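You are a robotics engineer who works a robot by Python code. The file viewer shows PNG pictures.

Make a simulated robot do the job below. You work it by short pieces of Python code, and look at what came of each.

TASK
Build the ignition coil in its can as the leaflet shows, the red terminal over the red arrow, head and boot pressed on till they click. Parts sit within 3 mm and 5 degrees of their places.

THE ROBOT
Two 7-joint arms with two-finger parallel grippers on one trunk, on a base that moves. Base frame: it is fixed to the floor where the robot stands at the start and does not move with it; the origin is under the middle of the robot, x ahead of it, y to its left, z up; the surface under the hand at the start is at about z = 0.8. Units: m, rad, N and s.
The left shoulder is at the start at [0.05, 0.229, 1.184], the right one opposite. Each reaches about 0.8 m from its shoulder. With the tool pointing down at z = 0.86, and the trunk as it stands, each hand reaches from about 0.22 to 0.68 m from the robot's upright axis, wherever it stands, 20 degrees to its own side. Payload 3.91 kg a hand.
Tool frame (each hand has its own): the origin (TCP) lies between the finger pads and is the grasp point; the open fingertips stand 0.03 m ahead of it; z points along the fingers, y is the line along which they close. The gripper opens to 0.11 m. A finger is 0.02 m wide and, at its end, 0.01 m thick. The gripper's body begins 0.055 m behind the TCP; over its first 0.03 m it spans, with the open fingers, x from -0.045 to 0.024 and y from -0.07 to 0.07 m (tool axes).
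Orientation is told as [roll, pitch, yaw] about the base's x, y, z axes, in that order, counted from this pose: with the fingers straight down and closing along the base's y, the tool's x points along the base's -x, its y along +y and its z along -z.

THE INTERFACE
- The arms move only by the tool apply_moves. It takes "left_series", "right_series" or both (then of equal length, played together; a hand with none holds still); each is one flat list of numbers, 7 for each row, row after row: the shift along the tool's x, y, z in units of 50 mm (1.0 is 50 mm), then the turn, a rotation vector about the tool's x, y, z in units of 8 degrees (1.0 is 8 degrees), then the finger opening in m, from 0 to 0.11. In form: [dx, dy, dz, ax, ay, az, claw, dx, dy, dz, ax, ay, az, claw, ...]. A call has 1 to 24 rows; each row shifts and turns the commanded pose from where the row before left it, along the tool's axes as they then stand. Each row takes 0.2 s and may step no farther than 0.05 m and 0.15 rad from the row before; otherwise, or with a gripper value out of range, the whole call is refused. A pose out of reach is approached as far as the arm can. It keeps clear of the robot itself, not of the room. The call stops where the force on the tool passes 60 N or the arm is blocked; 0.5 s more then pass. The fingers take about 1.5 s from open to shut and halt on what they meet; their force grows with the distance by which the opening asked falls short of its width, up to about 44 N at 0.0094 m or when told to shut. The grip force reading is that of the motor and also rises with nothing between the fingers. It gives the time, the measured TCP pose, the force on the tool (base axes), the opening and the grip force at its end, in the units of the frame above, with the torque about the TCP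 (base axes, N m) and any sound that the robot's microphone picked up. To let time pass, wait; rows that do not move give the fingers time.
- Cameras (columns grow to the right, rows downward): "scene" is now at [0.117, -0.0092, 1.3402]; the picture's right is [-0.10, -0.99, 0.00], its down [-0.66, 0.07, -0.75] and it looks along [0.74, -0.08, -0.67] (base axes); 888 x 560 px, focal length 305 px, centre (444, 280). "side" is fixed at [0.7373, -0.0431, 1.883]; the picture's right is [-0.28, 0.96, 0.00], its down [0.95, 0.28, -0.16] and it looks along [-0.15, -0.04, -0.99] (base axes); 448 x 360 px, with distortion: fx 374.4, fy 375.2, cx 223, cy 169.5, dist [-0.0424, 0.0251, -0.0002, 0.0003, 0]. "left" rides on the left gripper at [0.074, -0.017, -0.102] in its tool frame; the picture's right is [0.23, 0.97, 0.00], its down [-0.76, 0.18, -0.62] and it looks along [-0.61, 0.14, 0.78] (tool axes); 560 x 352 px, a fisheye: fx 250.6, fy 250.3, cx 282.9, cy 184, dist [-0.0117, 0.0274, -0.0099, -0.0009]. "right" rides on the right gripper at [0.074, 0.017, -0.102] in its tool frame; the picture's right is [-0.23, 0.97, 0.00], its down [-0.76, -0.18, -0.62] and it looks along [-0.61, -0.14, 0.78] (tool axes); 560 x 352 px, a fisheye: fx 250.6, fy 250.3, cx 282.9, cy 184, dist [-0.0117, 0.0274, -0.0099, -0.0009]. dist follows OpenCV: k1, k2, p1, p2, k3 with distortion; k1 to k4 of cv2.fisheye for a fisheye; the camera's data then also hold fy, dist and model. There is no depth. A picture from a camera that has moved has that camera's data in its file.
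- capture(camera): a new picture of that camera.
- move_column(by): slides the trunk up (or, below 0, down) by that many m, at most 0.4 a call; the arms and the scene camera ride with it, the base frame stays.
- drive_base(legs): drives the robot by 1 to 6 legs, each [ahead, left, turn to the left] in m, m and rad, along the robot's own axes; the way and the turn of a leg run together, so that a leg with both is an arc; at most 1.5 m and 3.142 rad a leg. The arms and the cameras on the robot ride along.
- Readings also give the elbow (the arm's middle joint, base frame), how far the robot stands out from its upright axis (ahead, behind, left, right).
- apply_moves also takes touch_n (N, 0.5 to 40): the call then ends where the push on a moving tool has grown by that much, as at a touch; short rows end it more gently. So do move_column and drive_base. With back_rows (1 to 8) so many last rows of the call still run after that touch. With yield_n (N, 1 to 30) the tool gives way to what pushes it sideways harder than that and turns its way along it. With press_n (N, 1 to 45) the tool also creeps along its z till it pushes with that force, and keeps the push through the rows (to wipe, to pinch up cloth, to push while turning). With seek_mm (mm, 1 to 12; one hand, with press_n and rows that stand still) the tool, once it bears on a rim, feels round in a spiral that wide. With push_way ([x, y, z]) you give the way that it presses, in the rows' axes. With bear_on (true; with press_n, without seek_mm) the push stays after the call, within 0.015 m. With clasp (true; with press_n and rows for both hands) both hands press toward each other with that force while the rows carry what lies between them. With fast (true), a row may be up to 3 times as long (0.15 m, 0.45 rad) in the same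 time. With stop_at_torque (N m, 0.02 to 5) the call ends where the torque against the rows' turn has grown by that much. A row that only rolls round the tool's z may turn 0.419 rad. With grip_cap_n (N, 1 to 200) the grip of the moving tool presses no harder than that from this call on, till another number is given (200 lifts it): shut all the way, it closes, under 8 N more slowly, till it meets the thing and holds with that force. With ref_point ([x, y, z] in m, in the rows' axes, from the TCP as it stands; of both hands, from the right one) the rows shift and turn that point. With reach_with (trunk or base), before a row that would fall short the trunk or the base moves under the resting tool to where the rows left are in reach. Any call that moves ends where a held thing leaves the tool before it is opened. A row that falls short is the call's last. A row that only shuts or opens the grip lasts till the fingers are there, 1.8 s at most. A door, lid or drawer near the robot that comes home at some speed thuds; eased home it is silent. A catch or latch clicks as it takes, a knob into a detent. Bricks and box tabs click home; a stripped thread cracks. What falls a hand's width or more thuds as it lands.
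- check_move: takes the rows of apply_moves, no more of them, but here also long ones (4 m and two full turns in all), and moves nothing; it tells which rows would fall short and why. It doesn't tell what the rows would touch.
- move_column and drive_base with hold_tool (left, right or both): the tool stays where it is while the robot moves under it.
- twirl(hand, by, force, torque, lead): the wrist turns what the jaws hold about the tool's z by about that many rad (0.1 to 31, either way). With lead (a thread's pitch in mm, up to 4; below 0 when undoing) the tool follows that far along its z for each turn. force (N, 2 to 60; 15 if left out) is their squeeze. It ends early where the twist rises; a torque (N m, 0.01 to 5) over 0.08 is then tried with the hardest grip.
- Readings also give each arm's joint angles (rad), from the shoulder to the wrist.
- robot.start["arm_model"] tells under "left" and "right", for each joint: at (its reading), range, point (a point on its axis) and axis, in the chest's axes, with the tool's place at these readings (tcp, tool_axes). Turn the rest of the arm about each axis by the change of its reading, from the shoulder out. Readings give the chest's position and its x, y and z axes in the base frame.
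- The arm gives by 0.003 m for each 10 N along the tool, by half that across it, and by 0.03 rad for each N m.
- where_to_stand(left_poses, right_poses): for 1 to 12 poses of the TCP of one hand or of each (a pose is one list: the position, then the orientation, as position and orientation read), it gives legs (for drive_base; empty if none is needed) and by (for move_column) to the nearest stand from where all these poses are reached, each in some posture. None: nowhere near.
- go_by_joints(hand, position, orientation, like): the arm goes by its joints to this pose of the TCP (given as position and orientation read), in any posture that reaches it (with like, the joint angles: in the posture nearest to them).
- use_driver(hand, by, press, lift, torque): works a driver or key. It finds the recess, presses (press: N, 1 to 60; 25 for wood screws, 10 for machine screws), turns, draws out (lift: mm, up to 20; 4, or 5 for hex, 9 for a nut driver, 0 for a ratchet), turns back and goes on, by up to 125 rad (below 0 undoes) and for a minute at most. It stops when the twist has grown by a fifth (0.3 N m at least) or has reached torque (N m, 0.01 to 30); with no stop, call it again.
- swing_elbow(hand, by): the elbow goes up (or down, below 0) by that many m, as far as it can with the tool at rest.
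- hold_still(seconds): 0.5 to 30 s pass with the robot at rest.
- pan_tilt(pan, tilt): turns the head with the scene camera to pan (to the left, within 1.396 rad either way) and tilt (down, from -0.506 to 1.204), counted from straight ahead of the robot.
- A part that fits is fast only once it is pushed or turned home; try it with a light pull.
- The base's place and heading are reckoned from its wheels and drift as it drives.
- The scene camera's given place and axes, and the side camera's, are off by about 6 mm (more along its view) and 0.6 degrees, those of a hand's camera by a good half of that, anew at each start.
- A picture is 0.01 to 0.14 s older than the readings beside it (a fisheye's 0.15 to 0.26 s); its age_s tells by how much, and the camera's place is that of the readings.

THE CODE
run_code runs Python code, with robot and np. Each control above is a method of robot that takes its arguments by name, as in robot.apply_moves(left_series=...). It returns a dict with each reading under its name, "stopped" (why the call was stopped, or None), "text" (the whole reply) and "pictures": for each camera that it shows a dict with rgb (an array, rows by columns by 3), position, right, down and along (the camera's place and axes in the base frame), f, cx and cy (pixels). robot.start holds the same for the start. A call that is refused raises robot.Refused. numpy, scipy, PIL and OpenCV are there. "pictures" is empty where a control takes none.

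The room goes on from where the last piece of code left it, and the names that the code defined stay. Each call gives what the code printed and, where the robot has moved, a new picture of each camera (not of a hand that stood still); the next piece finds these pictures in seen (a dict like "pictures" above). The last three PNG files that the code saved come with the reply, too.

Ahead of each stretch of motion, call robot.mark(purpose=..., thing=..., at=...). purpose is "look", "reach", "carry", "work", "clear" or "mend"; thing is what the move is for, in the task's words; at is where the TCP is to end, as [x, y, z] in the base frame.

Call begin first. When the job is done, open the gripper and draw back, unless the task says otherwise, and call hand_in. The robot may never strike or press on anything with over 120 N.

Request:
begin()

```text
The code runs in /workdir/runs/start0.
time: 0.0
left_position: [0.4047, 0.0939, 1.1139]
left_orientation: [-0.002, -0.003, 0.002]
left_contact_force: [0.1, -0.3, 0.0]
left_wrist_torque: [0.0, 0.01, 0.04]
left_gripper_width: 0.1098
left_grip_force: 0.1
left_joint angles: [1.751, 0.55, -1.395, 1.85, -1.344, 1.784, -1.801]
left_elbow: [0.3203, 0.3731, 1.2368]
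right_position: [0.4045, -0.2434, 1.0978]
right_orientation: [-0.001, -0.001, 0.0]
right_contact_force: [0.1, 0.1, -0.4]
right_wrist_torque: [0.05, -0.01, 0.01]
right_gripper_width: 0.1101
right_grip_force: 0.0
right_joint angles: [-0.426, 2.56, 0.405, 1.979, -0.784, 1.082, -2.51]
right_elbow: [0.1749, -0.3942, 1.4167]
trunk travel left (down, up): [-0.404, 0.099]
robot x, y, heading: [-0.0017, -0.0012, -0.001]
stands out: [0.452, 0.295, 0.435, 0.464]
chest position: [-0.0006, -0.0003, 1.1838]
chest axes: [[1.0, 0.0, 0.0], [0.0, 1.0, 0.0], [0.0, 0.0, 1.0]]
head pan, tilt: [-0.105, 0.728]
at 0 s; pictures: scene, right, left, side
```

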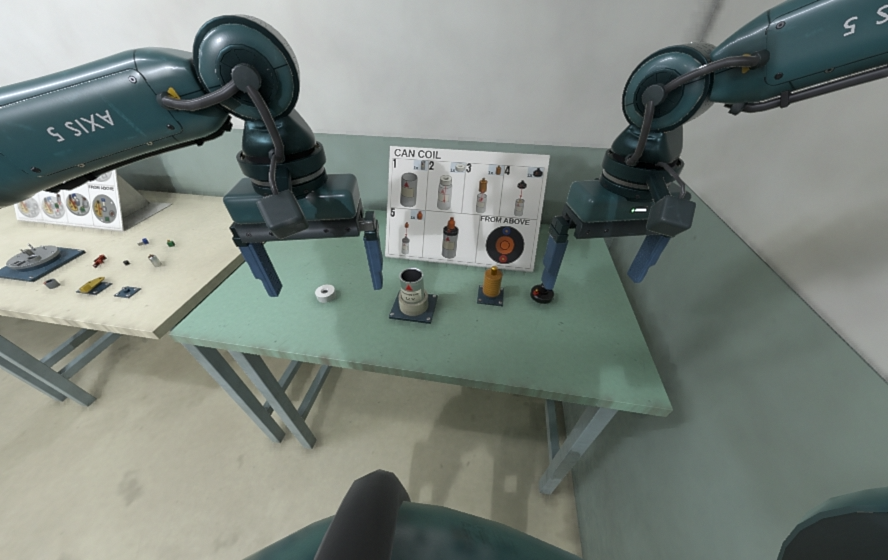

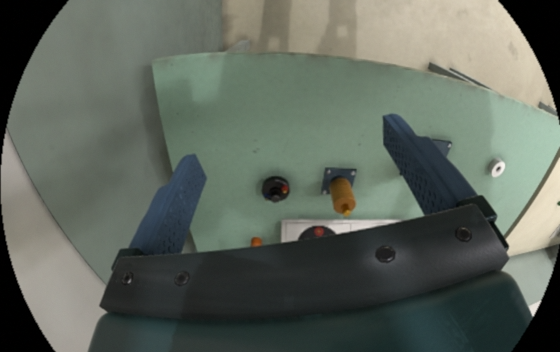

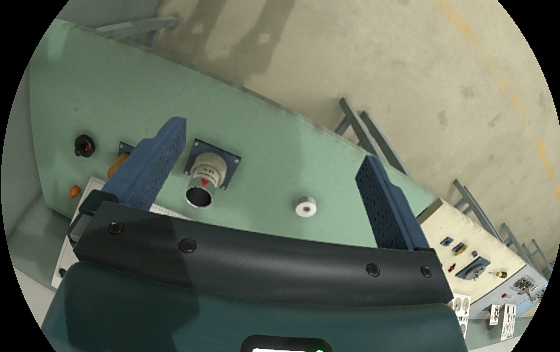

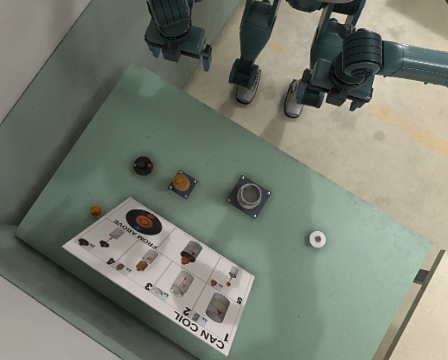

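```python
from PIL import Image
import cv2, os
print(os.getcwd())
S=robot.start
print(S.keys())
P=S['pictures']
for k,v in P.items():
    print(k,{a:(b if a!='rgb' else b.shape) for a,b in v.items()})
def crop(p,x0,y0,x1,y1,s,name):
    im=Image.fromarray(p['rgb'] if isinstance(p,dict) else p).crop((x0,y0,x1,y1)).resize((int((x1-x0)*s),int((y1-y0)*s)),Image.BICUBIC)
    im.save(name)
crop(P['scene'],375,135,565,285,6,'a.png')
crop(P['scene'],300,250,580,335,5,'b.png')
crop(P['side'],50,130,340,360,4.5,'c.png')
```

```text
/workdir/runs/start0
dict_keys(['stopped', 'text', 'time', 'left_position', 'left_orientation', 'left_contact_force', 'left_wrist_torque', 'left_gripper_width', 'left_grip_force', 'left_joint angles', 'left_elbow', 'right_position', 'right_orientation', 'right_contact_force', 'right_wrist_torque', 'right_gripper_width', 'right_grip_force', 'right_joint angles', 'right_elbow', 'trunk travel left (down, up)', 'robot x, y, heading', 'stands out', 'chest position', 'chest axes', 'head pan, tilt', 'pictures', 'arm_model'])
scene {'position': array([ 0.117 , -0.0092,  1.3402]), 'right': array([-0.104 , -0.9946,  0.    ]), 'down': array([-0.6615,  0.0692, -0.7468]), 'along': array([ 0.7427, -0.0777, -0.6651]), 'f': 304.8, 'cx': 444.0, 'cy': 280.0, 'age_s': 0.04, 'rgb': (560, 888, 3)}
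right {'position': array([ 0.3283, -0.2274,  1.1995]), 'right': array([ 0.2268,  0.9739, -0.0012]), 'down': array([ 0.7623, -0.1768,  0.6226]), 'along': array([ 0.6062, -0.1422, -0.7825]), 'f': 250.6, 'cx': 282.9, 'cy': 184.0, 'fy': 250.3, 'dist': array([-0.0117,  0.0274, -0.0099, -0.0009]), 'model': 'fisheye', 'age_s': 0.217, 'rgb': (352, 560, 3)}
left {'position': array([0.3318, 0.0767, 1.2152]), 'right': array([-2.261e-01,  9.741e-01, -5.000e-04]), 'down': array([0.7613, 0.177 , 0.6238]), 'along': array([ 0.6077,  0.1406, -0.7816]), 'f': 250.6, 'cx': 282.9, 'cy': 184.0, 'fy': 250.3, 'dist': array([-0.0117,  0.0274, -0.0099, -0.0009]), 'model': 'fisheye', 'age_s': 0.175, 'rgb': (352, 560, 3)}
side {'position': array([ 0.7373, -0.0431,  1.883 ]), 'right': array([-0.282 ,  0.9594,  0.    ]), 'down': array([ 0.9475,  0.2785, -0.1572]), 'along': array([-0.1508, -0.0443, -0.9876]), 'f': 374.4, 'cx': 223.0, 'cy': 169.5, 'fy': 375.2, 'dist': array([-0.0424,  0.0251, -0.0002,  0.0003,  0.    ]), 'model': 'radial', 'age_s': 0.038, 'rgb': (360, 448, 3)}
at 0 s; pictures: a.png, b.png, c.png
```

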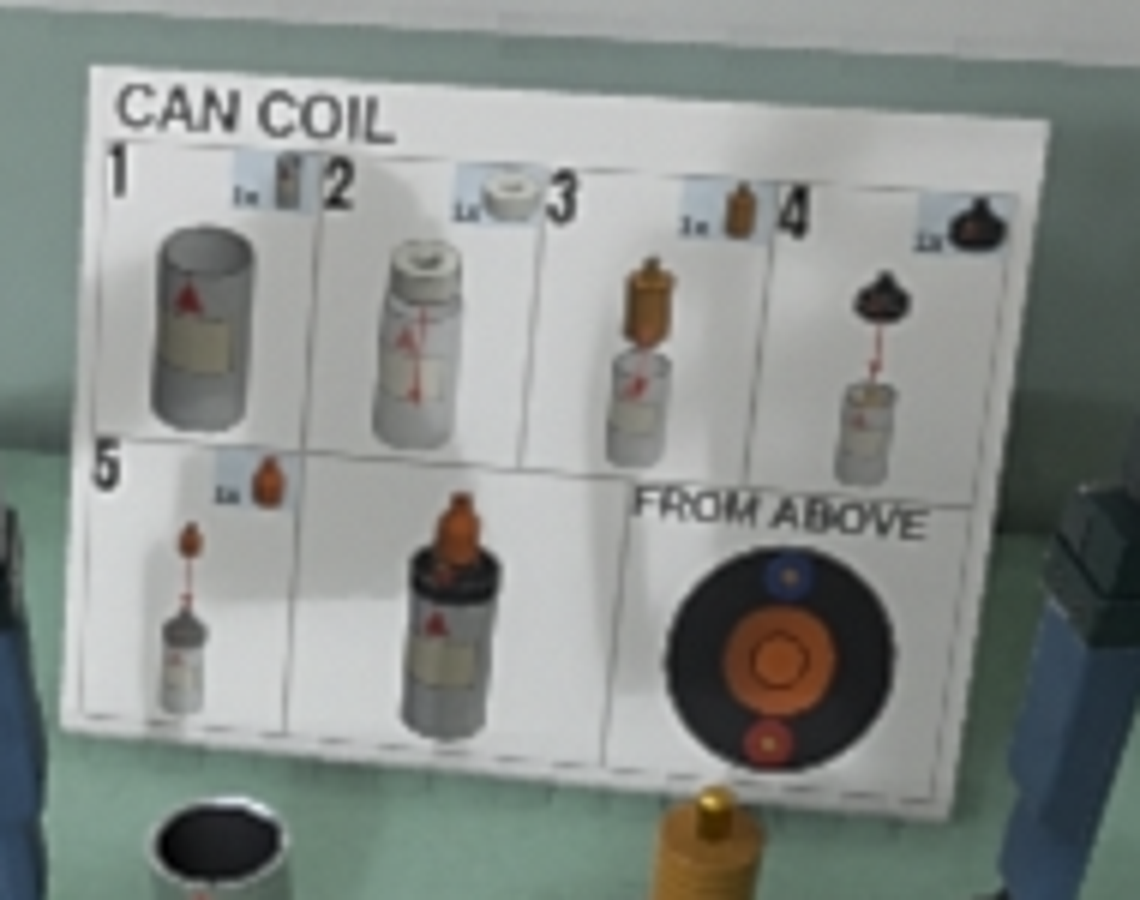

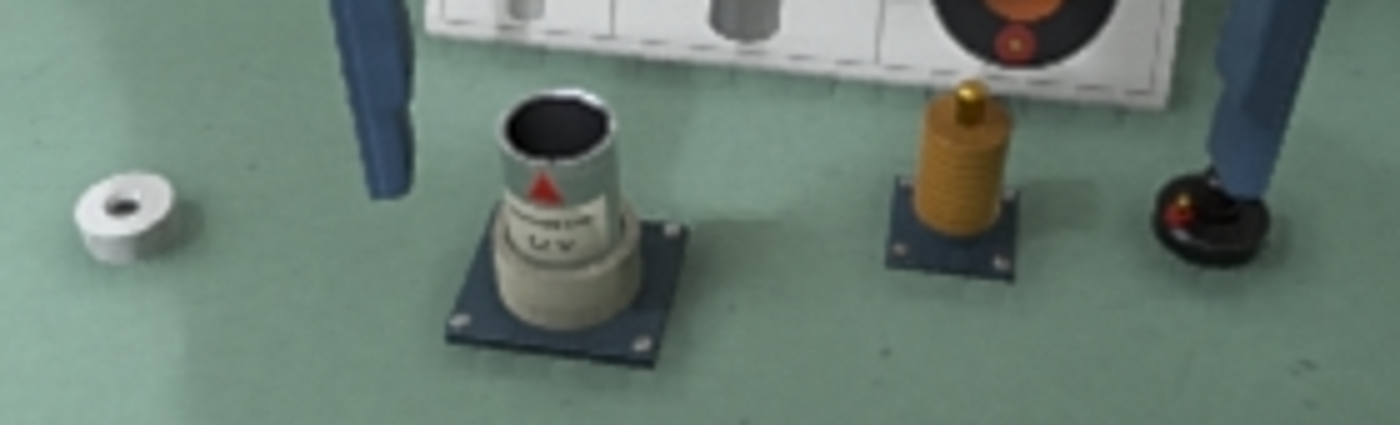

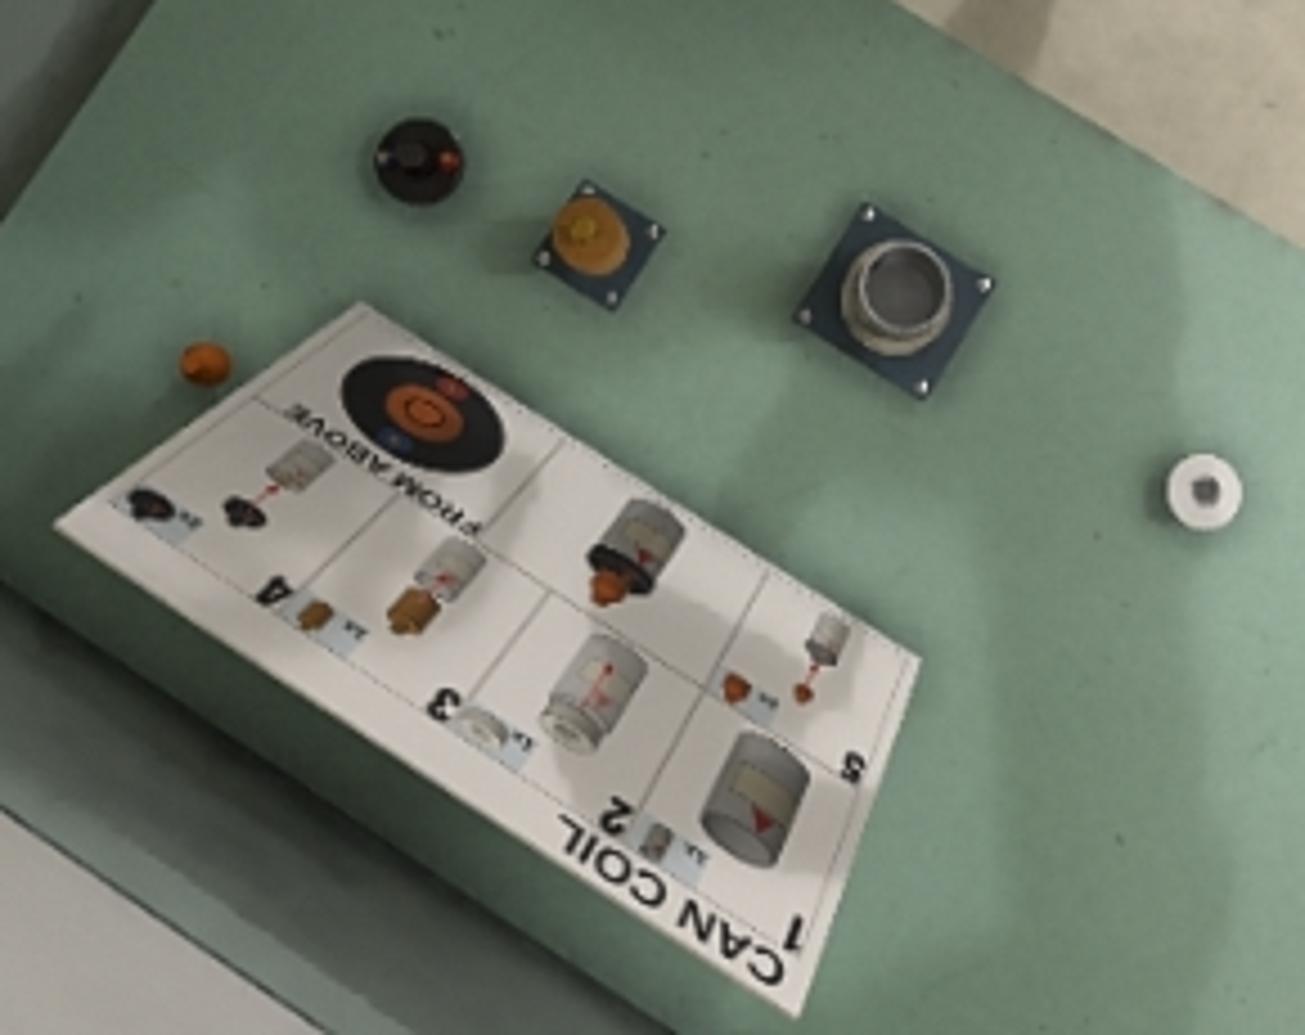

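```python
from scipy.spatial.transform import Rotation as Rot
from scipy.optimize import least_squares
def Kof(p): return np.array([[p['f'],0,p['cx']],[0,p.get('fy',p['f']),p['cy']],[0,0,1.]])
def Rof(p):
    R=np.array([p['right'],p['down'],p['along']],float)
    u,s,vt=np.linalg.svd(R); return u@vt
def ray(p,u,v):
    m=p.get('model')
    pt=np.array([[[u,v]]],float)
    if m=='fisheye': n=cv2.fisheye.undistortPoints(pt,Kof(p),np.array(p['dist'],float))[0,0]
    elif m=='radial': n=cv2.undistortPoints(pt,Kof(p),np.array(p['dist'],float))[0,0]
    else: n=[(u-p['cx'])/p['f'],(v-p['cy'])/p['f']]
    d=Rof(p).T@np.array([n[0],n[1],1.]); return np.array(p['position'],float),d/np.linalg.norm(d)
def proj(p,X):
    X=np.atleast_2d(np.array(X,float)); c=(X-p['position'])@Rof(p).T
    m=p.get('model'); x=c[:,0]/c[:,2]; y=c[:,1]/c[:,2]
    if m=='fisheye':
        r=np.hypot(c[:,0],c[:,1])+1e-12; th=np.arctan2(r,c[:,2]); k=p['dist']
        td=th*(1+k[0]*th**2+k[1]*th**4+k[2]*th**6+k[3]*th**8); x=td*c[:,0]/r; y=td*c[:,1]/r
    elif m=='radial':
        k=p['dist']; r2=x*x+y*y; g=1+k[0]*r2+k[1]*r2*r2+k[4]*r2**3
        x,y=x*g+2*k[2]*x*y+k[3]*(r2+2*x*x), y*g+k[2]*(r2+2*y*y)+2*k[3]*x*y
    return np.stack([x*p['f']+p['cx'],y*p.get('fy',p['f'])+p['cy']],1)
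def atz(p,u,v,z):
    o,d=ray(p,u,v); return o+d*(z-o[2])/d[2]
def tri(obs):
    A=np.zeros((3,3));b=np.zeros(3)
    rs=[ray(*o) for o in obs]
    for o,d in rs:
        M=np.eye(3)-np.outer(d,d);A+=M;b+=M@o
    X=np.linalg.solve(A,b)
    return X,[round(float(np.linalg.norm(np.cross(X-o,d)))*1000,1) for o,d in rs]
np.set_printoptions(precision=4,suppress=True,linewidth=150)
sc,sd=P['scene'],P['side']
def S_(x,y): return (sc,300+x/5-.5,250+y/5-.5)
def D_(x,y): return (sd,50+x/4.5-.5,130+y/4.5-.5)
for n,o in dict(can=[S_(558,126),D_(906,286)],ins=[S_(125,203),D_(1205,491)],pin=[S_(970,93),D_(579,229)],red=[S_(1181,212),D_(450,160)],
  s1=[S_(460,320),D_(986,285)],s2=[S_(642,343),D_(868,213)],s3=[S_(672,231),D_(805,316)],w1=[S_(899,248),D_(654,231)],w2=[S_(1001,262),D_(588,189)]).items():
    print(n,*tri(o))
print(atz(*D_(205,363),0.81))
crop(P['right'],230,130,530,260,4.5,'a.png')
crop(P['left'],55,110,335,240,5,'b.png')
```

```text
can [0.6272 0.0052 0.9053] [4.6, 4.6]
ins [0.6876 0.2218 0.823 ] [4.5, 4.5]
pin [ 0.649  -0.1875  0.8902] [6.9, 6.9]
red [ 0.6244 -0.2915  0.8263] [5.0, 5.0]
s1 [0.6017 0.0578 0.8135] [4.4, 4.4]
s2 [ 0.5789 -0.026   0.8136] [5.4, 5.4]
s3 [ 0.6533 -0.046   0.8101] [5.8, 5.8]
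w1 [ 0.6291 -0.1546  0.8111] [5.3, 5.3]
w2 [ 0.6154 -0.2029  0.8103] [5.9, 5.9]
[ 0.79   -0.4101  0.81  ]
at 0 s; pictures: a.png, b.png
```

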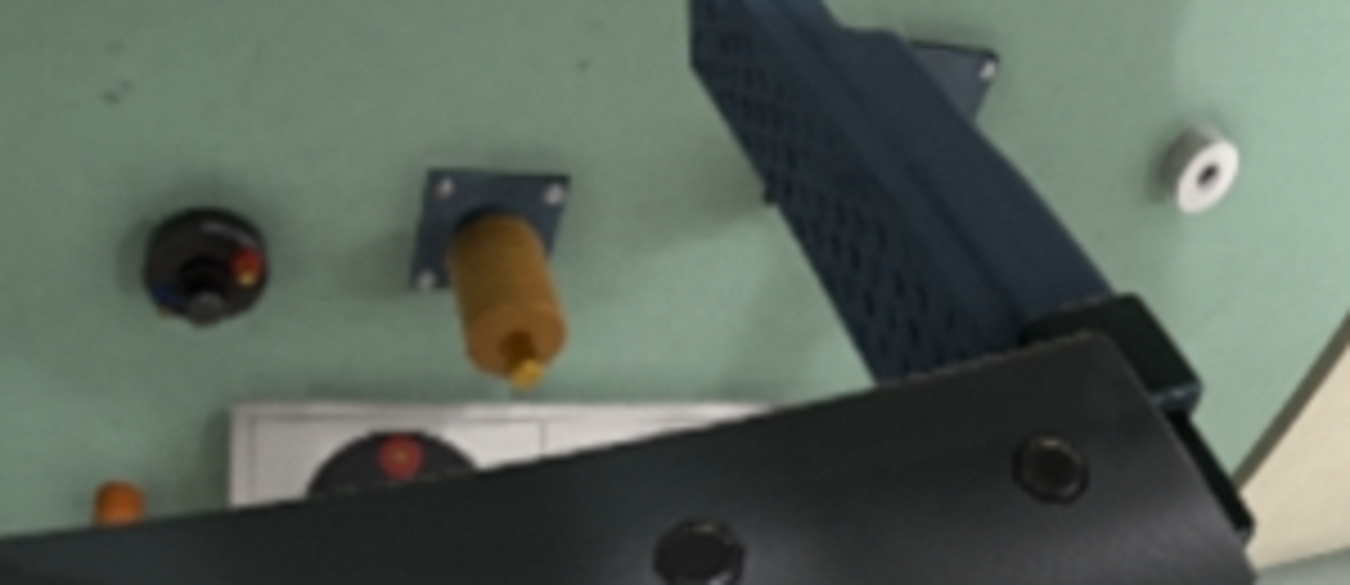

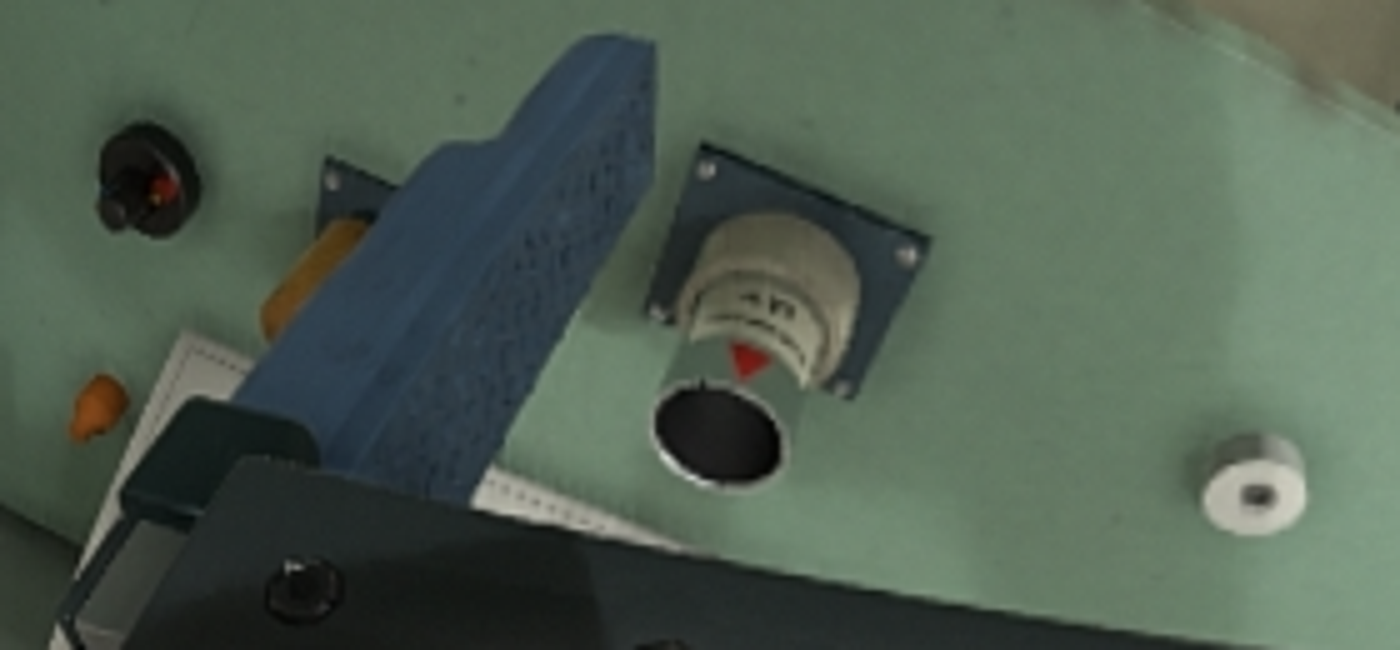

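```python
rt,lf=P['right'],P['left']
def R_(x,y): return (rt,230+x/4.5-.5,130+y/4.5-.5)
def L_(x,y): return (lf,55+x/5-.5,110+y/5-.5)
obs0=dict(can=[S_(558,126),D_(906,286),L_(719,436)],ins=[S_(125,203),D_(1205,491),L_(1255,497),R_(1207,175)],pin=[S_(970,93),D_(579,229),R_(526,373)],red=[S_(1181,212),D_(450,160),R_(246,264),L_(163,188)],
  s1=[S_(460,320),D_(986,285),L_(907,254),R_(987,68)],s2=[S_(642,343),D_(868,213),L_(706,169)],s3=[S_(672,231),D_(805,316),L_(659,312)],s4=[D_(922,386),L_(843,388)],
  w1=[S_(899,248),D_(654,231),R_(554,193)],w2=[S_(1001,262),D_(588,189),R_(445,187),L_(332,179)],w3=[D_(544,259),R_(426,279)],
  tower=[D_(411,155),R_(204,306),L_(116,214)],leafR=[S_(1168,107),D_(360,301),R_(231,405),L_(184,330)],
  sp1=[S_(885,352),D_(705,156),R_(582,65),L_(460,99)])
def adj(p,x):
    q=dict(p); R=Rof(p); dR=Rot.from_rotvec(x[3:6]).as_matrix()
    R2=dR@R; q['right'],q['down'],q['along']=R2; q['position']=np.array(p['position'])+R.T@x[:3]; return q
cams=[sc,sd,rt,lf]
def ci(p): return [i for i,c in enumerate(cams) if c is p][0]
names=list(obs0)
def res(x):
    cs=[adj(c,x[6*i:6*i+6]) for i,c in enumerate(cams)]
    r=[]
    for i in range(4):
        k=1 if i<2 else .55
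        r+=list(x[6*i:6*i+3]/(np.array([.004,.004,.006])*k))+list(x[6*i+3:6*i+6]/(0.007*k))
    for j,n in enumerate(names):
        X=x[24+3*j:27+3*j]
        for p,u,v in obs0[n]: r+=list((proj(cs[ci(p)],X)[0]-[u,v])/0.4)
    return np.array(r)
x0=np.concatenate([np.zeros(24)]+[tri(obs0[n])[0] for n in names])
so=least_squares(res,x0)
print(so.cost); print(so.x[:24].reshape(4,6))
for j,n in enumerate(names): print(n,so.x[24+3*j:27+3*j])
CAL=dict(zip(['scene','side','right','left'],so.x[:24].reshape(4,6)))
A={k:adj(P[k],CAL[k]) for k in CAL}
for uv in [(171,333),(671,409),(604,220)]: print('table',atz(A['scene'],*uv,0.80))
for uv in [(131,64),(432,243),(15,245)]: print('table',atz(A['side'],*uv,0.80))
print('leaf top R',tri([(A['scene'],375+1049/6-.5,135+121/6-.5),(A['side'],)+D_(54,523)[1:]]))
print('leaf top L',tri([(A['scene'],375+91/6-.5,135+66/6-.5),(A['side'],)+D_(799,1018)[1:]]))
print('leaf bot L',tri([(A['scene'],375+61/6-.5,135+727/6-.5),(A['side'],)+D_(921,657)[1:]]))
print('boot',tri([(A['left'],)+L_(79,432)[1:],(A['side'],)+D_(192,366)[1:]]))
print(S['arm_model'])
```

```text
16.227775583852118
[[ 0.0066 -0.0019  0.0032 -0.0037 -0.0057  0.0019]
 [ 0.0015  0.0013  0.006   0.0012  0.0029  0.0027]
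 [-0.0011  0.0009  0.0037  0.0003  0.0003 -0.0026]
 [ 0.0034 -0.0001 -0.0044 -0.0005  0.0004 -0.0013]]
can [ 0.6298 -0.0009  0.9078]
ins [0.69   0.2138 0.8259]
pin [ 0.651  -0.1914  0.8953]
red [ 0.6263 -0.296   0.8298]
s1 [0.6044 0.0503 0.816 ]
s2 [ 0.5817 -0.0323  0.8164]
s3 [ 0.6558 -0.0521  0.8142]
s4 [0.6771 0.0301 0.8167]
w1 [ 0.6315 -0.1605  0.8138]
w2 [ 0.6175 -0.2077  0.8138]
w3 [ 0.6682 -0.2221  0.8114]
tower [ 0.6324 -0.3155  0.845 ]
leafR [ 0.7276 -0.3269  0.8106]
sp1 [ 0.5744 -0.1433  0.8057]
table [0.6111 0.5377 0.8   ]
table [ 0.3334 -0.4563  0.8   ]
table [ 0.9819 -0.668   0.8   ]
table [ 0.3419 -0.4562  0.8   ]
table [0.6084 0.5394 0.8   ]
table [ 0.9534 -0.6008  0.8   ]
leaf top R (array([ 0.8713, -0.3646,  1.0688]), [0.7, 0.7])
leaf top L (array([0.982 , 0.037 , 1.0676]), [0.8, 0.8])
leaf bot L (array([0.8361, 0.0752, 0.8111]), [0.1, 0.1])
boot (array([ 0.7947, -0.4069,  0.8385]), [1.0, 1.0])
{'left': {'at': [1.75109, 0.54908, -1.39452, 1.8504, -1.3446, 1.78408, -1.80205], 'range': [[-1.15192, 2.96706], [-0.40143, 2.56563], [-2.56563, 2.56563], [0.03491, 2.51327], [-2.86234, 2.86234], [-2.00713, 2.00713], [-3.00197, 3.00197]], 'point': [[0.05, 0.1646, 0.0], [0.05, 0.229, 0.0], [0.128, 0.2775, 0.0142], [0.3196, 0.374, 0.0527], [0.3599, 0.2881, 0.0775], [0.4056, 0.094, 0.1208], [0.4056, 0.094, 0.0658]], 'axis': [[0.0, -1.0, 0.0], [-0.1792, 0.0, 0.9838], [-0.8392, -0.5219, -0.1529], [0.2665, -0.1496, -0.9521], [-0.224, 0.9512, -0.2122], [0.9733, 0.2294, 0.0008], [-0.0009, 0.0003, 1.0]], 'slides': [False, False, False, False, False, False, False], 'tcp': [0.4058, 0.094, -0.0692], 'tool_axes': [[-1.0, -0.0003, -0.0009], [-0.0003, 1.0, -0.0003], [0.0009, -0.0003, -1.0]]}, 'right': {'at': [-0.42621, 2.5597, 0.40544, 1.97938, -0.78418, 1.08228, -2.51048], 'range':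 [[-1.15192, 2.96706], [-0.40143, 2.56563], [-2.56563, 2.56563], [0.03491, 2.51327], [-2.86234, 2.86234], [-2.00713, 2.00713], [-3.00197, 3.00197]], 'point': [[0.05, -0.1646, 0.0], [0.05, -0.229, 0.0], [0.0821, -0.2801, 0.0707], [0.1756, -0.3928, 0.2322], [0.2577, -0.3503, 0.1996], [0.4031, -0.244, 0.1037], [0.4031, -0.2441, 0.0487]], 'axis': [[0.0, -1.0, 0.0], [-0.9105, 0.0, 0.4134], [0.3454, -0.5496, 0.7607], [-0.1503, 0.7677, 0.6229], [0.7128, 0.5208, -0.4698], [-0.5902, 0.8072, -0.0007], [0.0, -0.0009, -1.0]], 'slides': [False, False, False, False, False, False, False], 'tcp': [0.4031, -0.2442, -0.0863], 'tool_axes': [[-1.0, -0.0003, 0.0], [-0.0003, 1.0, -0.0009], [0.0, -0.0009, -1.0]]}}
at 0 s; pictures: none, as the robot has not moved
```

```python
R0=np.diag([-1.,1,-1])
def Rm(o): return Rot.from_euler('xyz',o).as_matrix()@R0
def om(R): return Rot.from_matrix(R@R0.T).as_euler('xyz')
print('arrow',tri([(A['scene'],)+S_(543,172)[1:],(A['left'],)+L_(742,381)[1:]]))
print('feet',atz(A['side'],243,103,0.03),atz(A['side'],293,117,0.03),'knees',atz(A['side'],240,85,0.45))
d=np.radians
w=robot.where_to_stand(left_poses=[[0.69,0.214,0.845,0,0,0],[0.63,0,0.94,0,0,d(-15)]],
  right_poses=[[0.651,-0.191,0.91,0,0,0],[0.63,0,1.04,0,0,0],[0.632,-0.315,0.85,0,0,d(-73)],[0.63,0,0.95,0,0,d(-15)],[0.795,-0.407,0.84,0,d(-25),d(40)]])
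print(w)
crop(P['side'],130,0,400,130,5,'a.png')
crop(P['scene'],520,30,740,320,4,'b.png')
crop(P['scene'],180,0,420,310,4,'c.png')
```

```text
arrow (array([0.6076, 0.006 , 0.902 ]), [0.4, 0.4])
feet [ 0.0983 -0.1289  0.03  ] [0.0969 0.1369 0.03  ] knees [ 0.1747 -0.1413  0.45  ]
{'stopped': None, 'text': 'legs: [[0.225, 0.0, 0.0], [0.0, 0.0, 0.262]]\nby: -0.1', 'legs': [[0.225, 0.0, 0.0], [0.0, 0.0, 0.262]], 'by': -0.1, 'pictures': {}}
at 0 s; pictures: scene, side, a.png, b.png, c.png
```

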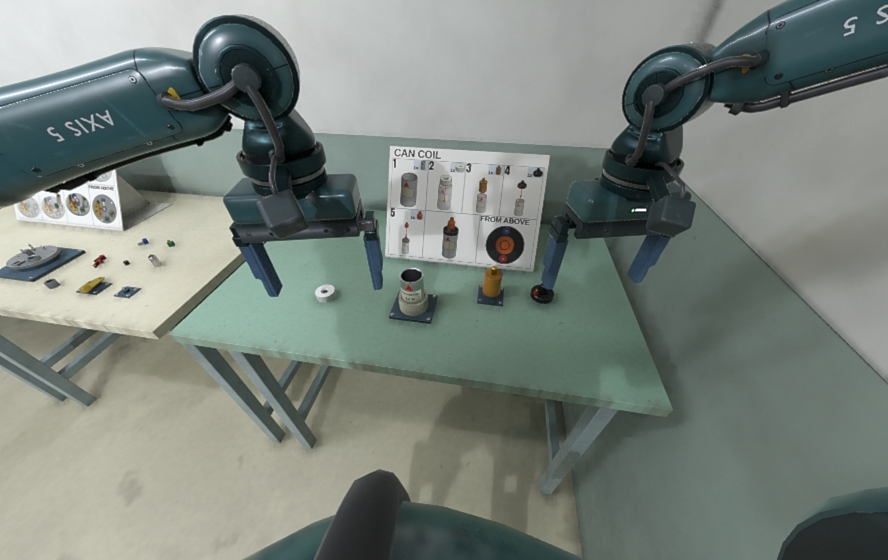

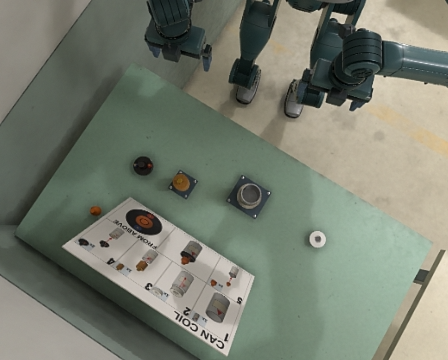

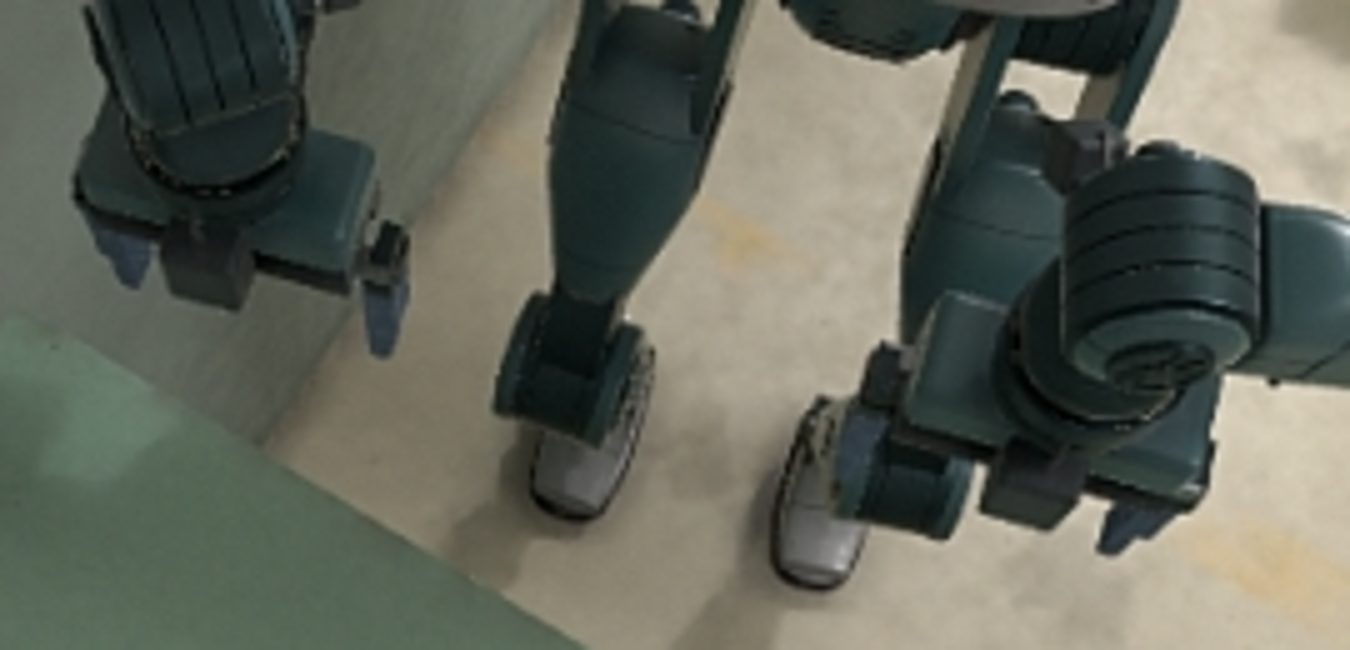

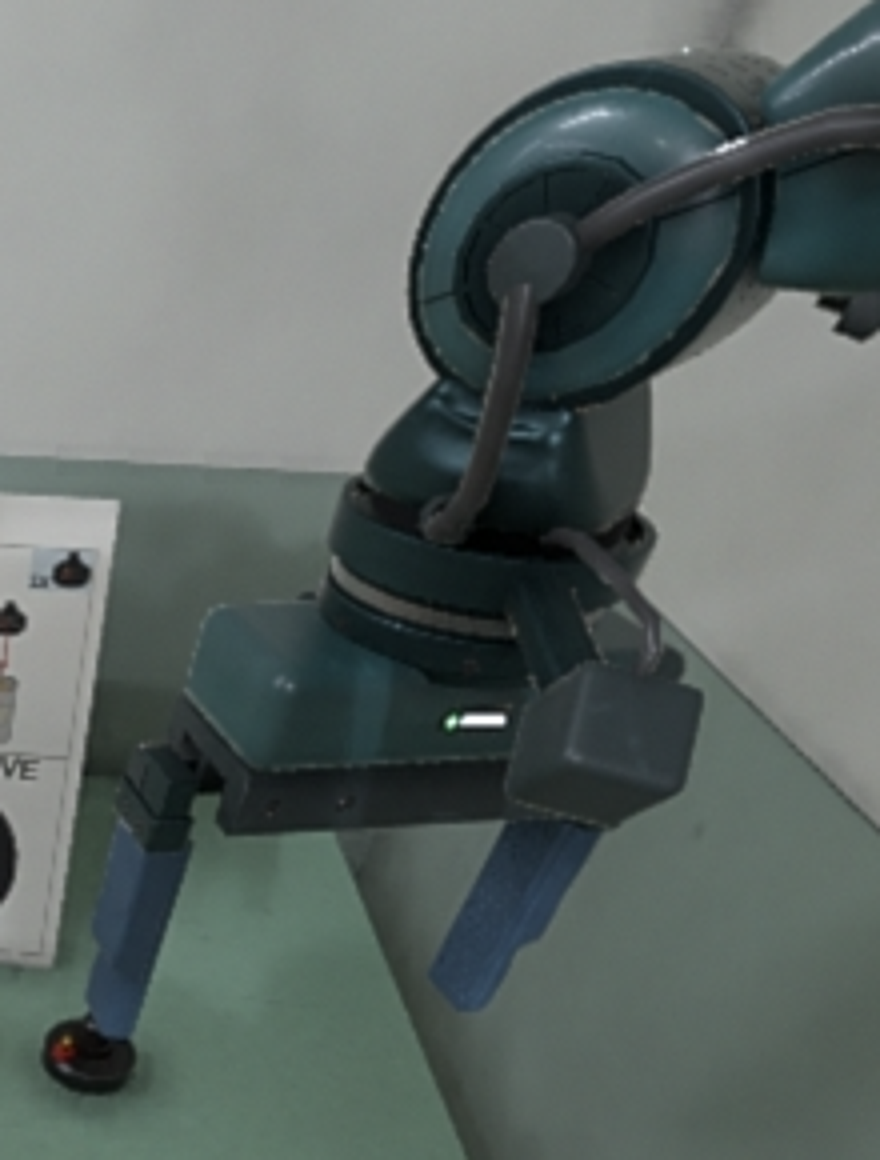

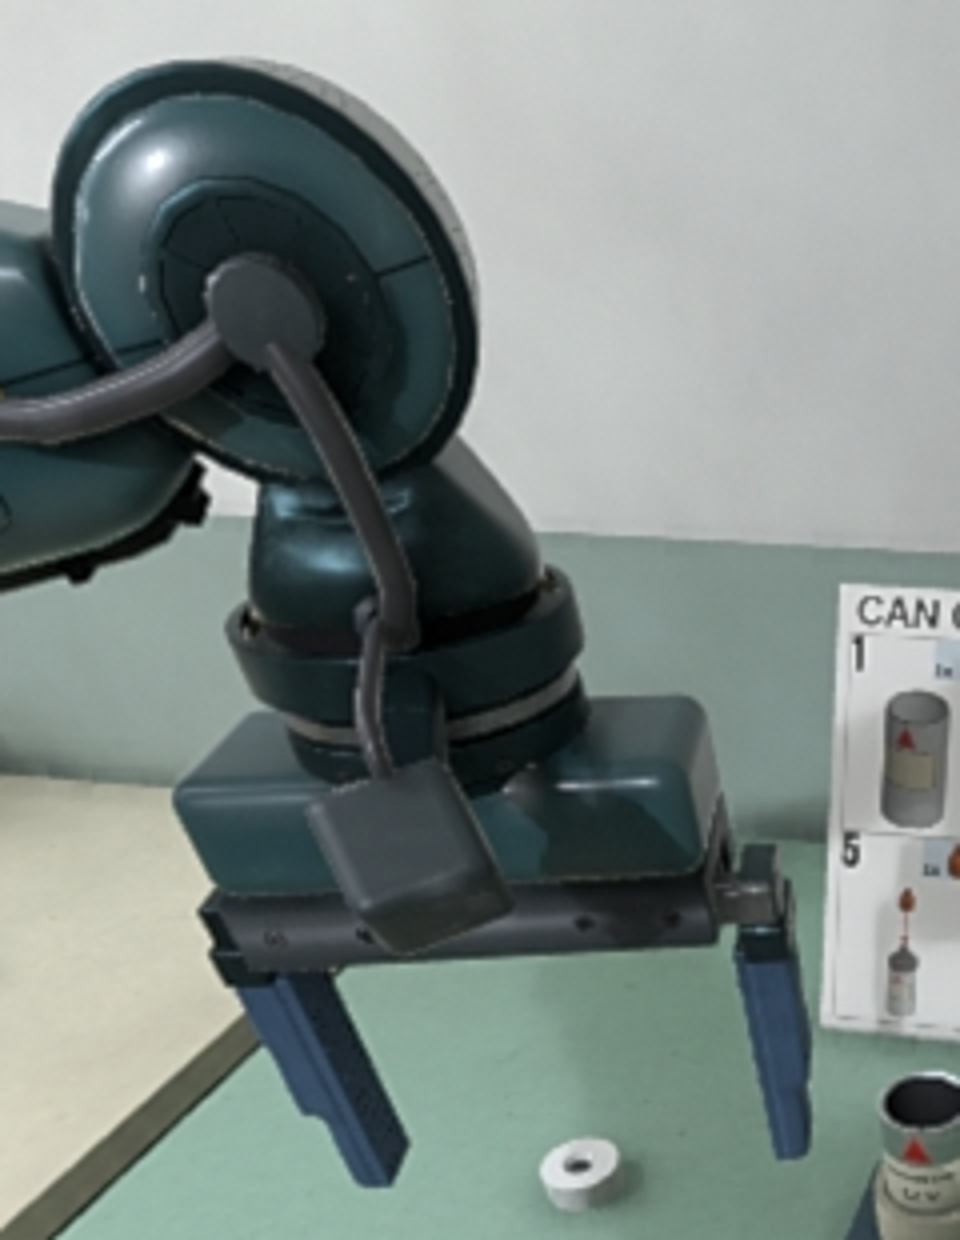

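```python
AM=S['arm_model']
def fk(h,q,all=False):
    m=AM[h]; R=np.eye(3); t=np.zeros(3); pts=[]
    for i in range(7):
        a=np.array(m['axis'][i]);a/=np.linalg.norm(a); p=np.array(m['point'][i])
        pts.append(R@p+t)
        Ri=Rot.from_rotvec(a*(q[i]-m['at'][i])).as_matrix()
        t=t+R@(p-Ri@p); R=R@Ri
    out=(R@np.array(m['tcp'])+t, R@np.array(m['tool_axes']).T)
    return out+(np.array(pts),) if all else out
def ik(h,p,R,q0,chest):
    rg=np.array(AM[h]['range'])
    def f(q):
        a,b=fk(h,q); return np.r_[(a+chest-p)*100,Rot.from_matrix(b@R.T).as_rotvec()*20,(q-q0)*0.05]
    s=least_squares(f,np.clip(q0,rg[:,0]+.03,rg[:,1]-.03),bounds=(rg[:,0]+.02,rg[:,1]-.02))
    return s.x,np.linalg.norm(s.fun[:3])*10,np.degrees(np.linalg.norm(s.fun[3:6])/20)
for chest in [np.array([0.22,0,1.184])]:
    q=np.array(AM['right']['at'])
    for ps in [[0.651,-0.191,0.91,0,0,0],[0.63,0,1.04,0,0,0],[0.632,-0.315,0.85,0,0,d(-73)],[0.63,0,0.95,0,0,d(-15)],[0.795,-0.407,0.84,0,d(-25),d(20)],[0.795,-0.407,0.84,0,d(-25),d(40)],[0.795,-0.407,0.84,0,d(-15),d(75)]]:
        q,e1,e2=ik('right',np.array(ps[:3]),Rm(ps[3:]),q,chest); print(np.round(ps,2),q.round(2),round(e1,1),round(e2,1))
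    q=np.array(AM['left']['at'])
    for ps in [[0.69,0.214,0.845,0,0,0],[0.63,0,0.94,0,0,d(-15)]]:
        q,e1,e2=ik('left',np.array(ps[:3]),Rm(ps[3:]),q,chest); print(np.round(ps,2),q.round(2),round(e1,1),round(e2,1))
for bo in [[0,d(-25),d(20)],[0,d(-30),d(30)],[0,d(-15),d(75)],[0,0,d(75)]]:
    w=robot.where_to_stand(left_poses=[[0.69,0.214,0.845,0,0,0],[0.63,0,0.94,0,0,d(-15)]],
      right_poses=[[0.651,-0.191,0.91,0,0,0],[0.63,0,1.04,0,0,0],[0.632,-0.315,0.85,0,0,d(-73)],[0.63,0,0.95,0,0,d(-15)],[0.785,-0.41,0.845]+bo])
    print(np.degrees(bo),w['text'])
```

```text
[ 0.65 -0.19  0.91  0.    0.    0.  ] [-1.13  2.55  0.71  1.89 -1.36  0.9  -2.08] 1.9 0.4
[0.63 0.   1.04 0.   0.   0.  ] [-1.13  2.55  1.25  2.03 -1.29  1.1  -1.79] 61.0 14.9
[ 0.63 -0.32  0.85  0.    0.   -1.27] [-1.13  2.33  0.44  1.85 -1.43  0.73 -1.06] 0.0 0.0
[ 0.63  0.    0.95  0.    0.   -0.26] [-1.13  2.55  1.01  2.09 -1.42  0.84 -1.51] 82.5 17.0
[ 0.8  -0.41  0.84  0.   -0.44  0.35] [-1.13  2.48  0.15  1.5  -1.13  0.1  -2.98] 33.7 8.0
[ 0.8  -0.41  0.84  0.   -0.44  0.7 ] [-1.13  2.55  0.02  1.37 -2.79 -0.38 -1.57] 40.7 4.7
[ 0.8  -0.41  0.84  0.   -0.26  1.31] [-1.13  2.55 -0.01  1.32 -2.84 -0.54 -2.1 ] 52.6 12.6
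[0.69 0.21 0.84 0.   0.   0.  ] [ 1.32  0.76 -1.7   1.64 -1.78  1.29 -2.23] 0.0 0.0
[ 0.63  0.    0.94  0.    0.   -0.26] [ 1.47  0.28 -1.63  1.71 -1.68  1.5  -1.96] 0.0 0.0
[  0. -25.  20.] legs: [[0.3, 0.075, 0.0]]
by: 0.0
[  0. -30.  30.] legs: [[0.3, 0.075, 0.0]]
by: 0.0
[  0. -15.  75.] legs: [[0.225, -0.075, 0.0], [0.0, 0.0, 0.262]]
by: -0.1
[ 0.  0. 75.] legs: [[0.225, -0.075, 0.0], [0.0, 0.0, 0.262]]
by: -0.1
at 0 s; pictures: scene, side
```

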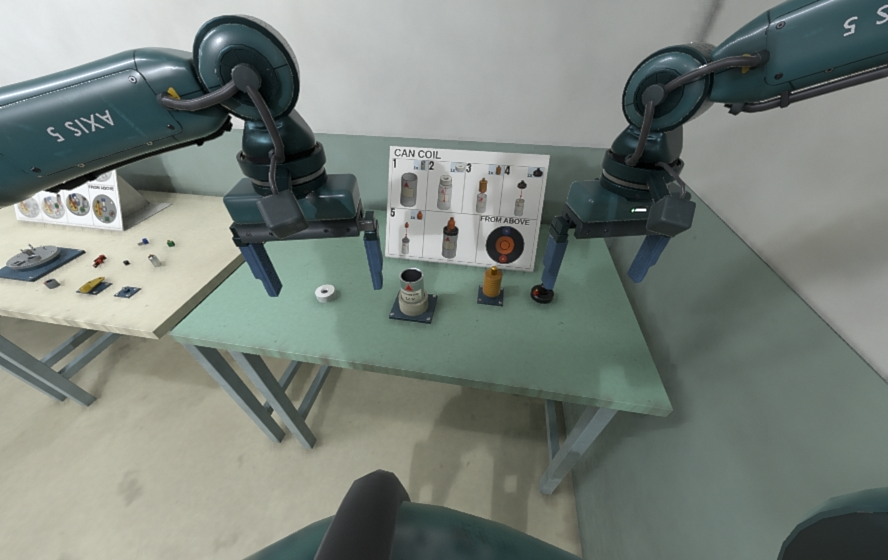

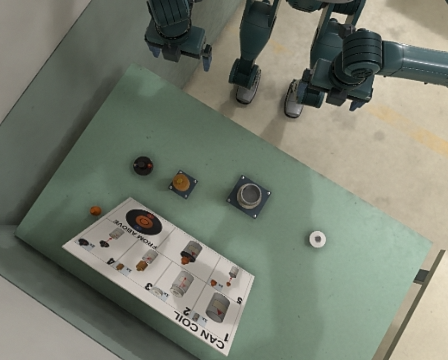

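```python
n_=np.array([0.965,-0.264,0]); l_=np.array([0.264,0.965,0])
for c,uv in [('scene',(577,540)),('scene',(566,420)),('side',(182,88)),('side',(240,2)),('right',(222,5)),('right',(223,48))]:
    X=atz(A[c],*uv,0); print(c,X,X@n_,X@l_)
for c,uv in [('scene',(888,379)),('scene',(700,199)),('side',(0,122)),('side',(92,0))]:
  for z in [1.0,1.05,1.1]:
    X=atz(A[c],*uv,z); print(c,X,X@n_,X@l_)
```

```text
scene [ 0.26   -0.4908  0.    ] 0.38043259438788685 -0.4050065539803356
scene [ 0.6522 -0.6174  0.    ] 0.792371864322984 -0.423644422648735
side [ 0.0999 -0.4613  0.    ] 0.21817628496817118 -0.41873226876600933
side [-0.4649 -0.3062  0.    ] -0.3677596017499032 -0.4182257280158018
right [ 0.2042 -0.4776  0.    ] 0.32308418148103435 -0.40693927746682407
right [ 0.4057 -0.5331  0.    ] 0.5322365985328079 -0.40737003043918396
scene [ 0.2616 -0.5871  1.    ] 0.4073998502101281 -0.4974926962257734
scene [ 0.2407 -0.503   1.05  ] 0.3650700157959831 -0.42186068691639733
scene [ 0.2198 -0.4189  1.1   ] 0.322740181381838 -0.34622867760702114
scene [ 0.734  -0.7092  1.    ] 0.895481012160946 -0.49056786665435376
scene [ 0.6435 -0.6071  1.05  ] 0.7812672679360076 -0.41595573654371065
scene [ 0.5531 -0.505   1.1   ] 0.6670535237110693 -0.34134360643306744
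side [ 0.648  -0.6416  1.    ] 0.7947383627109962 -0.44809649602545676
side [ 0.6531 -0.6074  1.05  ] 0.7906130751853595 -0.41373653454205506
side [ 0.6582 -0.5732  1.1   ] 0.7864877876597228 -0.37937657305865335
side [ 0.2769 -0.5344  1.    ] 0.40827735736316634 -0.4425689297798522
side [ 0.3031 -0.5063  1.05  ] 0.4261879397701866 -0.40852414817009053
side [ 0.3294 -0.4782  1.1   ] 0.44409852217720686 -0.3744793665603288
at 0 s; pictures: none, as the robot has not moved
```

```python
def ikw(h,ps,q0,base):
    Rb=Rot.from_euler('z',base[3]).as_matrix()
    p=Rb.T@(np.array(ps[:3])-base[:3]); R=Rb.T@Rm(ps[3:])
    q,e1,e2=ik(h,p,R,q0,np.zeros(3)); el=Rb@fk(h,q,True)[2][3]+base[:3]
    return q,e1,e2,el
for base in [np.array([0.3195,0.125,1.184,d(-12)]),np.array([0.30,0.12,1.184,d(-8)])]:
    print(base, base[:3]@n_, base[:3]@l_)
    q0=np.array([1.2,0.8,-1.5,1.8,-1.5,1.3,-1.8])
    for ps in [[0.651,-0.191,1.0,0,0,d(-15)],[0.651,-0.191,0.91,0,0,d(-15)],[0.63,0,1.04,0,0,d(-15)],[0.632,-0.315,0.85,0,0,d(-73)],[0.63,0,0.95,0,0,d(-15)],[0.785,-0.412,0.845,0,d(-30),d(30)],[0.785,-0.412,0.845,0,d(-20),d(45)],[0.62,-0.005,0.97,0,d(-30),d(30)]]:
        best=None
        for s3 in (1,-1):
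          for s5 in (1,-1):
            for s6 in (1,-1):
              for s7 in (1,-1):
                q,e1,e2,el=ikw('right',ps,q0*[1,1,s3,1,s5,s6,s7],base)
                if e1<1 and s3==1 and s5==1 and s6==1 and s7==1 or (best is None and s3==1): best=(q,e1,e2,el)
        print(np.round(ps,2),best[0].round(2),round(best[1],1),best[3].round(2),round(best[3]@l_,2))
    q=np.array(AM['left']['at'])
    for ps in [[0.69,0.214,0.845,0,0,d(-15)],[0.63,0,0.94,0,0,d(-15)],[0.63,0,0.94,0,0,d(-45)]]:
        q,e1,e2,el=ikw('left',ps,q,base); print(np.round(ps,2),q.round(2),round(e1,1),el.round(2))
```

```text
[ 0.3195  0.125   1.184  -0.2094] 0.2753175 0.20497300000000002
[ 0.65 -0.19  1.    0.    0.   -0.26] [ 1.47  1.05 -1.43  2.09 -1.59  1.64 -2.05] 0.0 [ 0.43 -0.4   1.17] -0.27
[ 0.65 -0.19  0.91  0.    0.   -0.26] [ 1.32  1.03 -1.56  2.05 -1.78  1.45 -2.06] 0.0 [ 0.43 -0.4   1.14] -0.27
[ 0.63  0.    1.04  0.    0.   -0.26] [ 1.62  0.49 -1.46  2.13 -1.46  1.66 -1.44] 0.0 [ 0.57 -0.29  1.2 ] -0.13
[ 0.63 -0.32  0.85  0.    0.   -1.27] [ 1.16  1.25 -1.55  1.85 -1.8   1.25 -1.45] 0.0 [ 0.37 -0.41  1.14] -0.3
[ 0.63  0.    0.95  0.    0.   -0.26] [ 1.42  0.49 -1.58  2.13 -1.72  1.57 -1.45] 0.0 [ 0.57 -0.29  1.14] -0.13
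[ 0.78 -0.41  0.84  0.   -0.52  0.52] [ 1.76  0.97 -2.55  1.46 -1.79  0.18 -2.98] 25.5 [ 0.45 -0.39  1.2 ] -0.26
[ 0.78 -0.41  0.84  0.   -0.35  0.79] [ 1.76  0.94 -2.55  1.49 -1.99  0.29 -2.98] 35.9 [ 0.46 -0.39  1.2 ] -0.25
[ 0.62 -0.    0.97  0.   -0.52  0.52] [ 1.33  0.75 -1.56  2.49 -2.25  1.34 -2.1 ] 1.8 [ 0.51 -0.35  1.13] -0.2
[ 0.69  0.21  0.84  0.    0.   -0.26] [ 1.27  0.82 -1.76  2.11 -1.97  1.33 -1.84] 0.0 [0.67 0.5  1.11]
[ 0.63  0.    0.94  0.    0.   -0.26] [ 1.41  0.11 -1.6   1.83 -1.74  1.57 -1.47] 0.0 [0.72 0.29 1.13]
[ 0.63  0.    0.94  0.    0.   -0.79] [ 1.43  0.1  -1.62  1.83 -1.72  1.55 -1.99] 0.0 [0.72 0.29 1.14]
[ 0.3     0.12    1.184  -0.1396] 0.25782 0.195
[ 0.65 -0.19  1.    0.    0.   -0.26] [ 1.46  1.1  -1.42  2.08 -1.59  1.64 -2.04] 0.0 [ 0.44 -0.4   1.17] -0.27
[ 0.65 -0.19  0.91  0.    0.   -0.26] [ 1.31  1.08 -1.55  2.04 -1.78  1.44 -2.05] 0.0 [ 0.44 -0.4   1.14] -0.27
[ 0.63  0.    1.04  0.    0.   -0.26] [ 1.62  0.54 -1.46  2.11 -1.47  1.67 -1.44] 0.0 [ 0.57 -0.29  1.2 ] -0.13
[ 0.63 -0.32  0.85  0.    0.   -1.27] [ 1.15  1.3  -1.55  1.85 -1.79  1.24 -1.43] 0.0 [ 0.37 -0.42  1.14] -0.31
[ 0.63  0.    0.95  0.    0.   -0.26] [ 1.42  0.55 -1.57  2.11 -1.72  1.57 -1.45] 0.0 [ 0.57 -0.29  1.14] -0.13
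[ 0.78 -0.41  0.84  0.   -0.52  0.52] [ 1.77  1.04 -2.55  1.46 -1.79  0.19 -2.98] 25.3 [ 0.45 -0.4   1.2 ] -0.26
[ 0.78 -0.41  0.84  0.   -0.35  0.79] [ 1.76  1.   -2.55  1.49 -1.99  0.31 -2.98] 35.9 [ 0.46 -0.39  1.2 ] -0.26
[ 0.62 -0.    0.97  0.   -0.52  0.52] [ 1.34  0.8  -1.57  2.49 -2.25  1.33 -2.07] 0.0 [ 0.51 -0.35  1.13] -0.2
[ 0.69  0.21  0.84  0.    0.   -0.26] [ 1.29  0.74 -1.75  1.99 -1.92  1.33 -1.95] 0.0 [0.64 0.5  1.11]
[ 0.63  0.    0.94  0.    0.   -0.26] [ 1.42  0.06 -1.6   1.74 -1.72  1.55 -1.58] 0.0 [0.69 0.3  1.14]
[ 0.63  0.    0.94  0.    0.   -0.79] [ 1.44  0.06 -1.62  1.74 -1.71  1.53 -2.1 ] 0.0 [0.69 0.3  1.14]
at 0 s; pictures: none, as the robot has not moved
```

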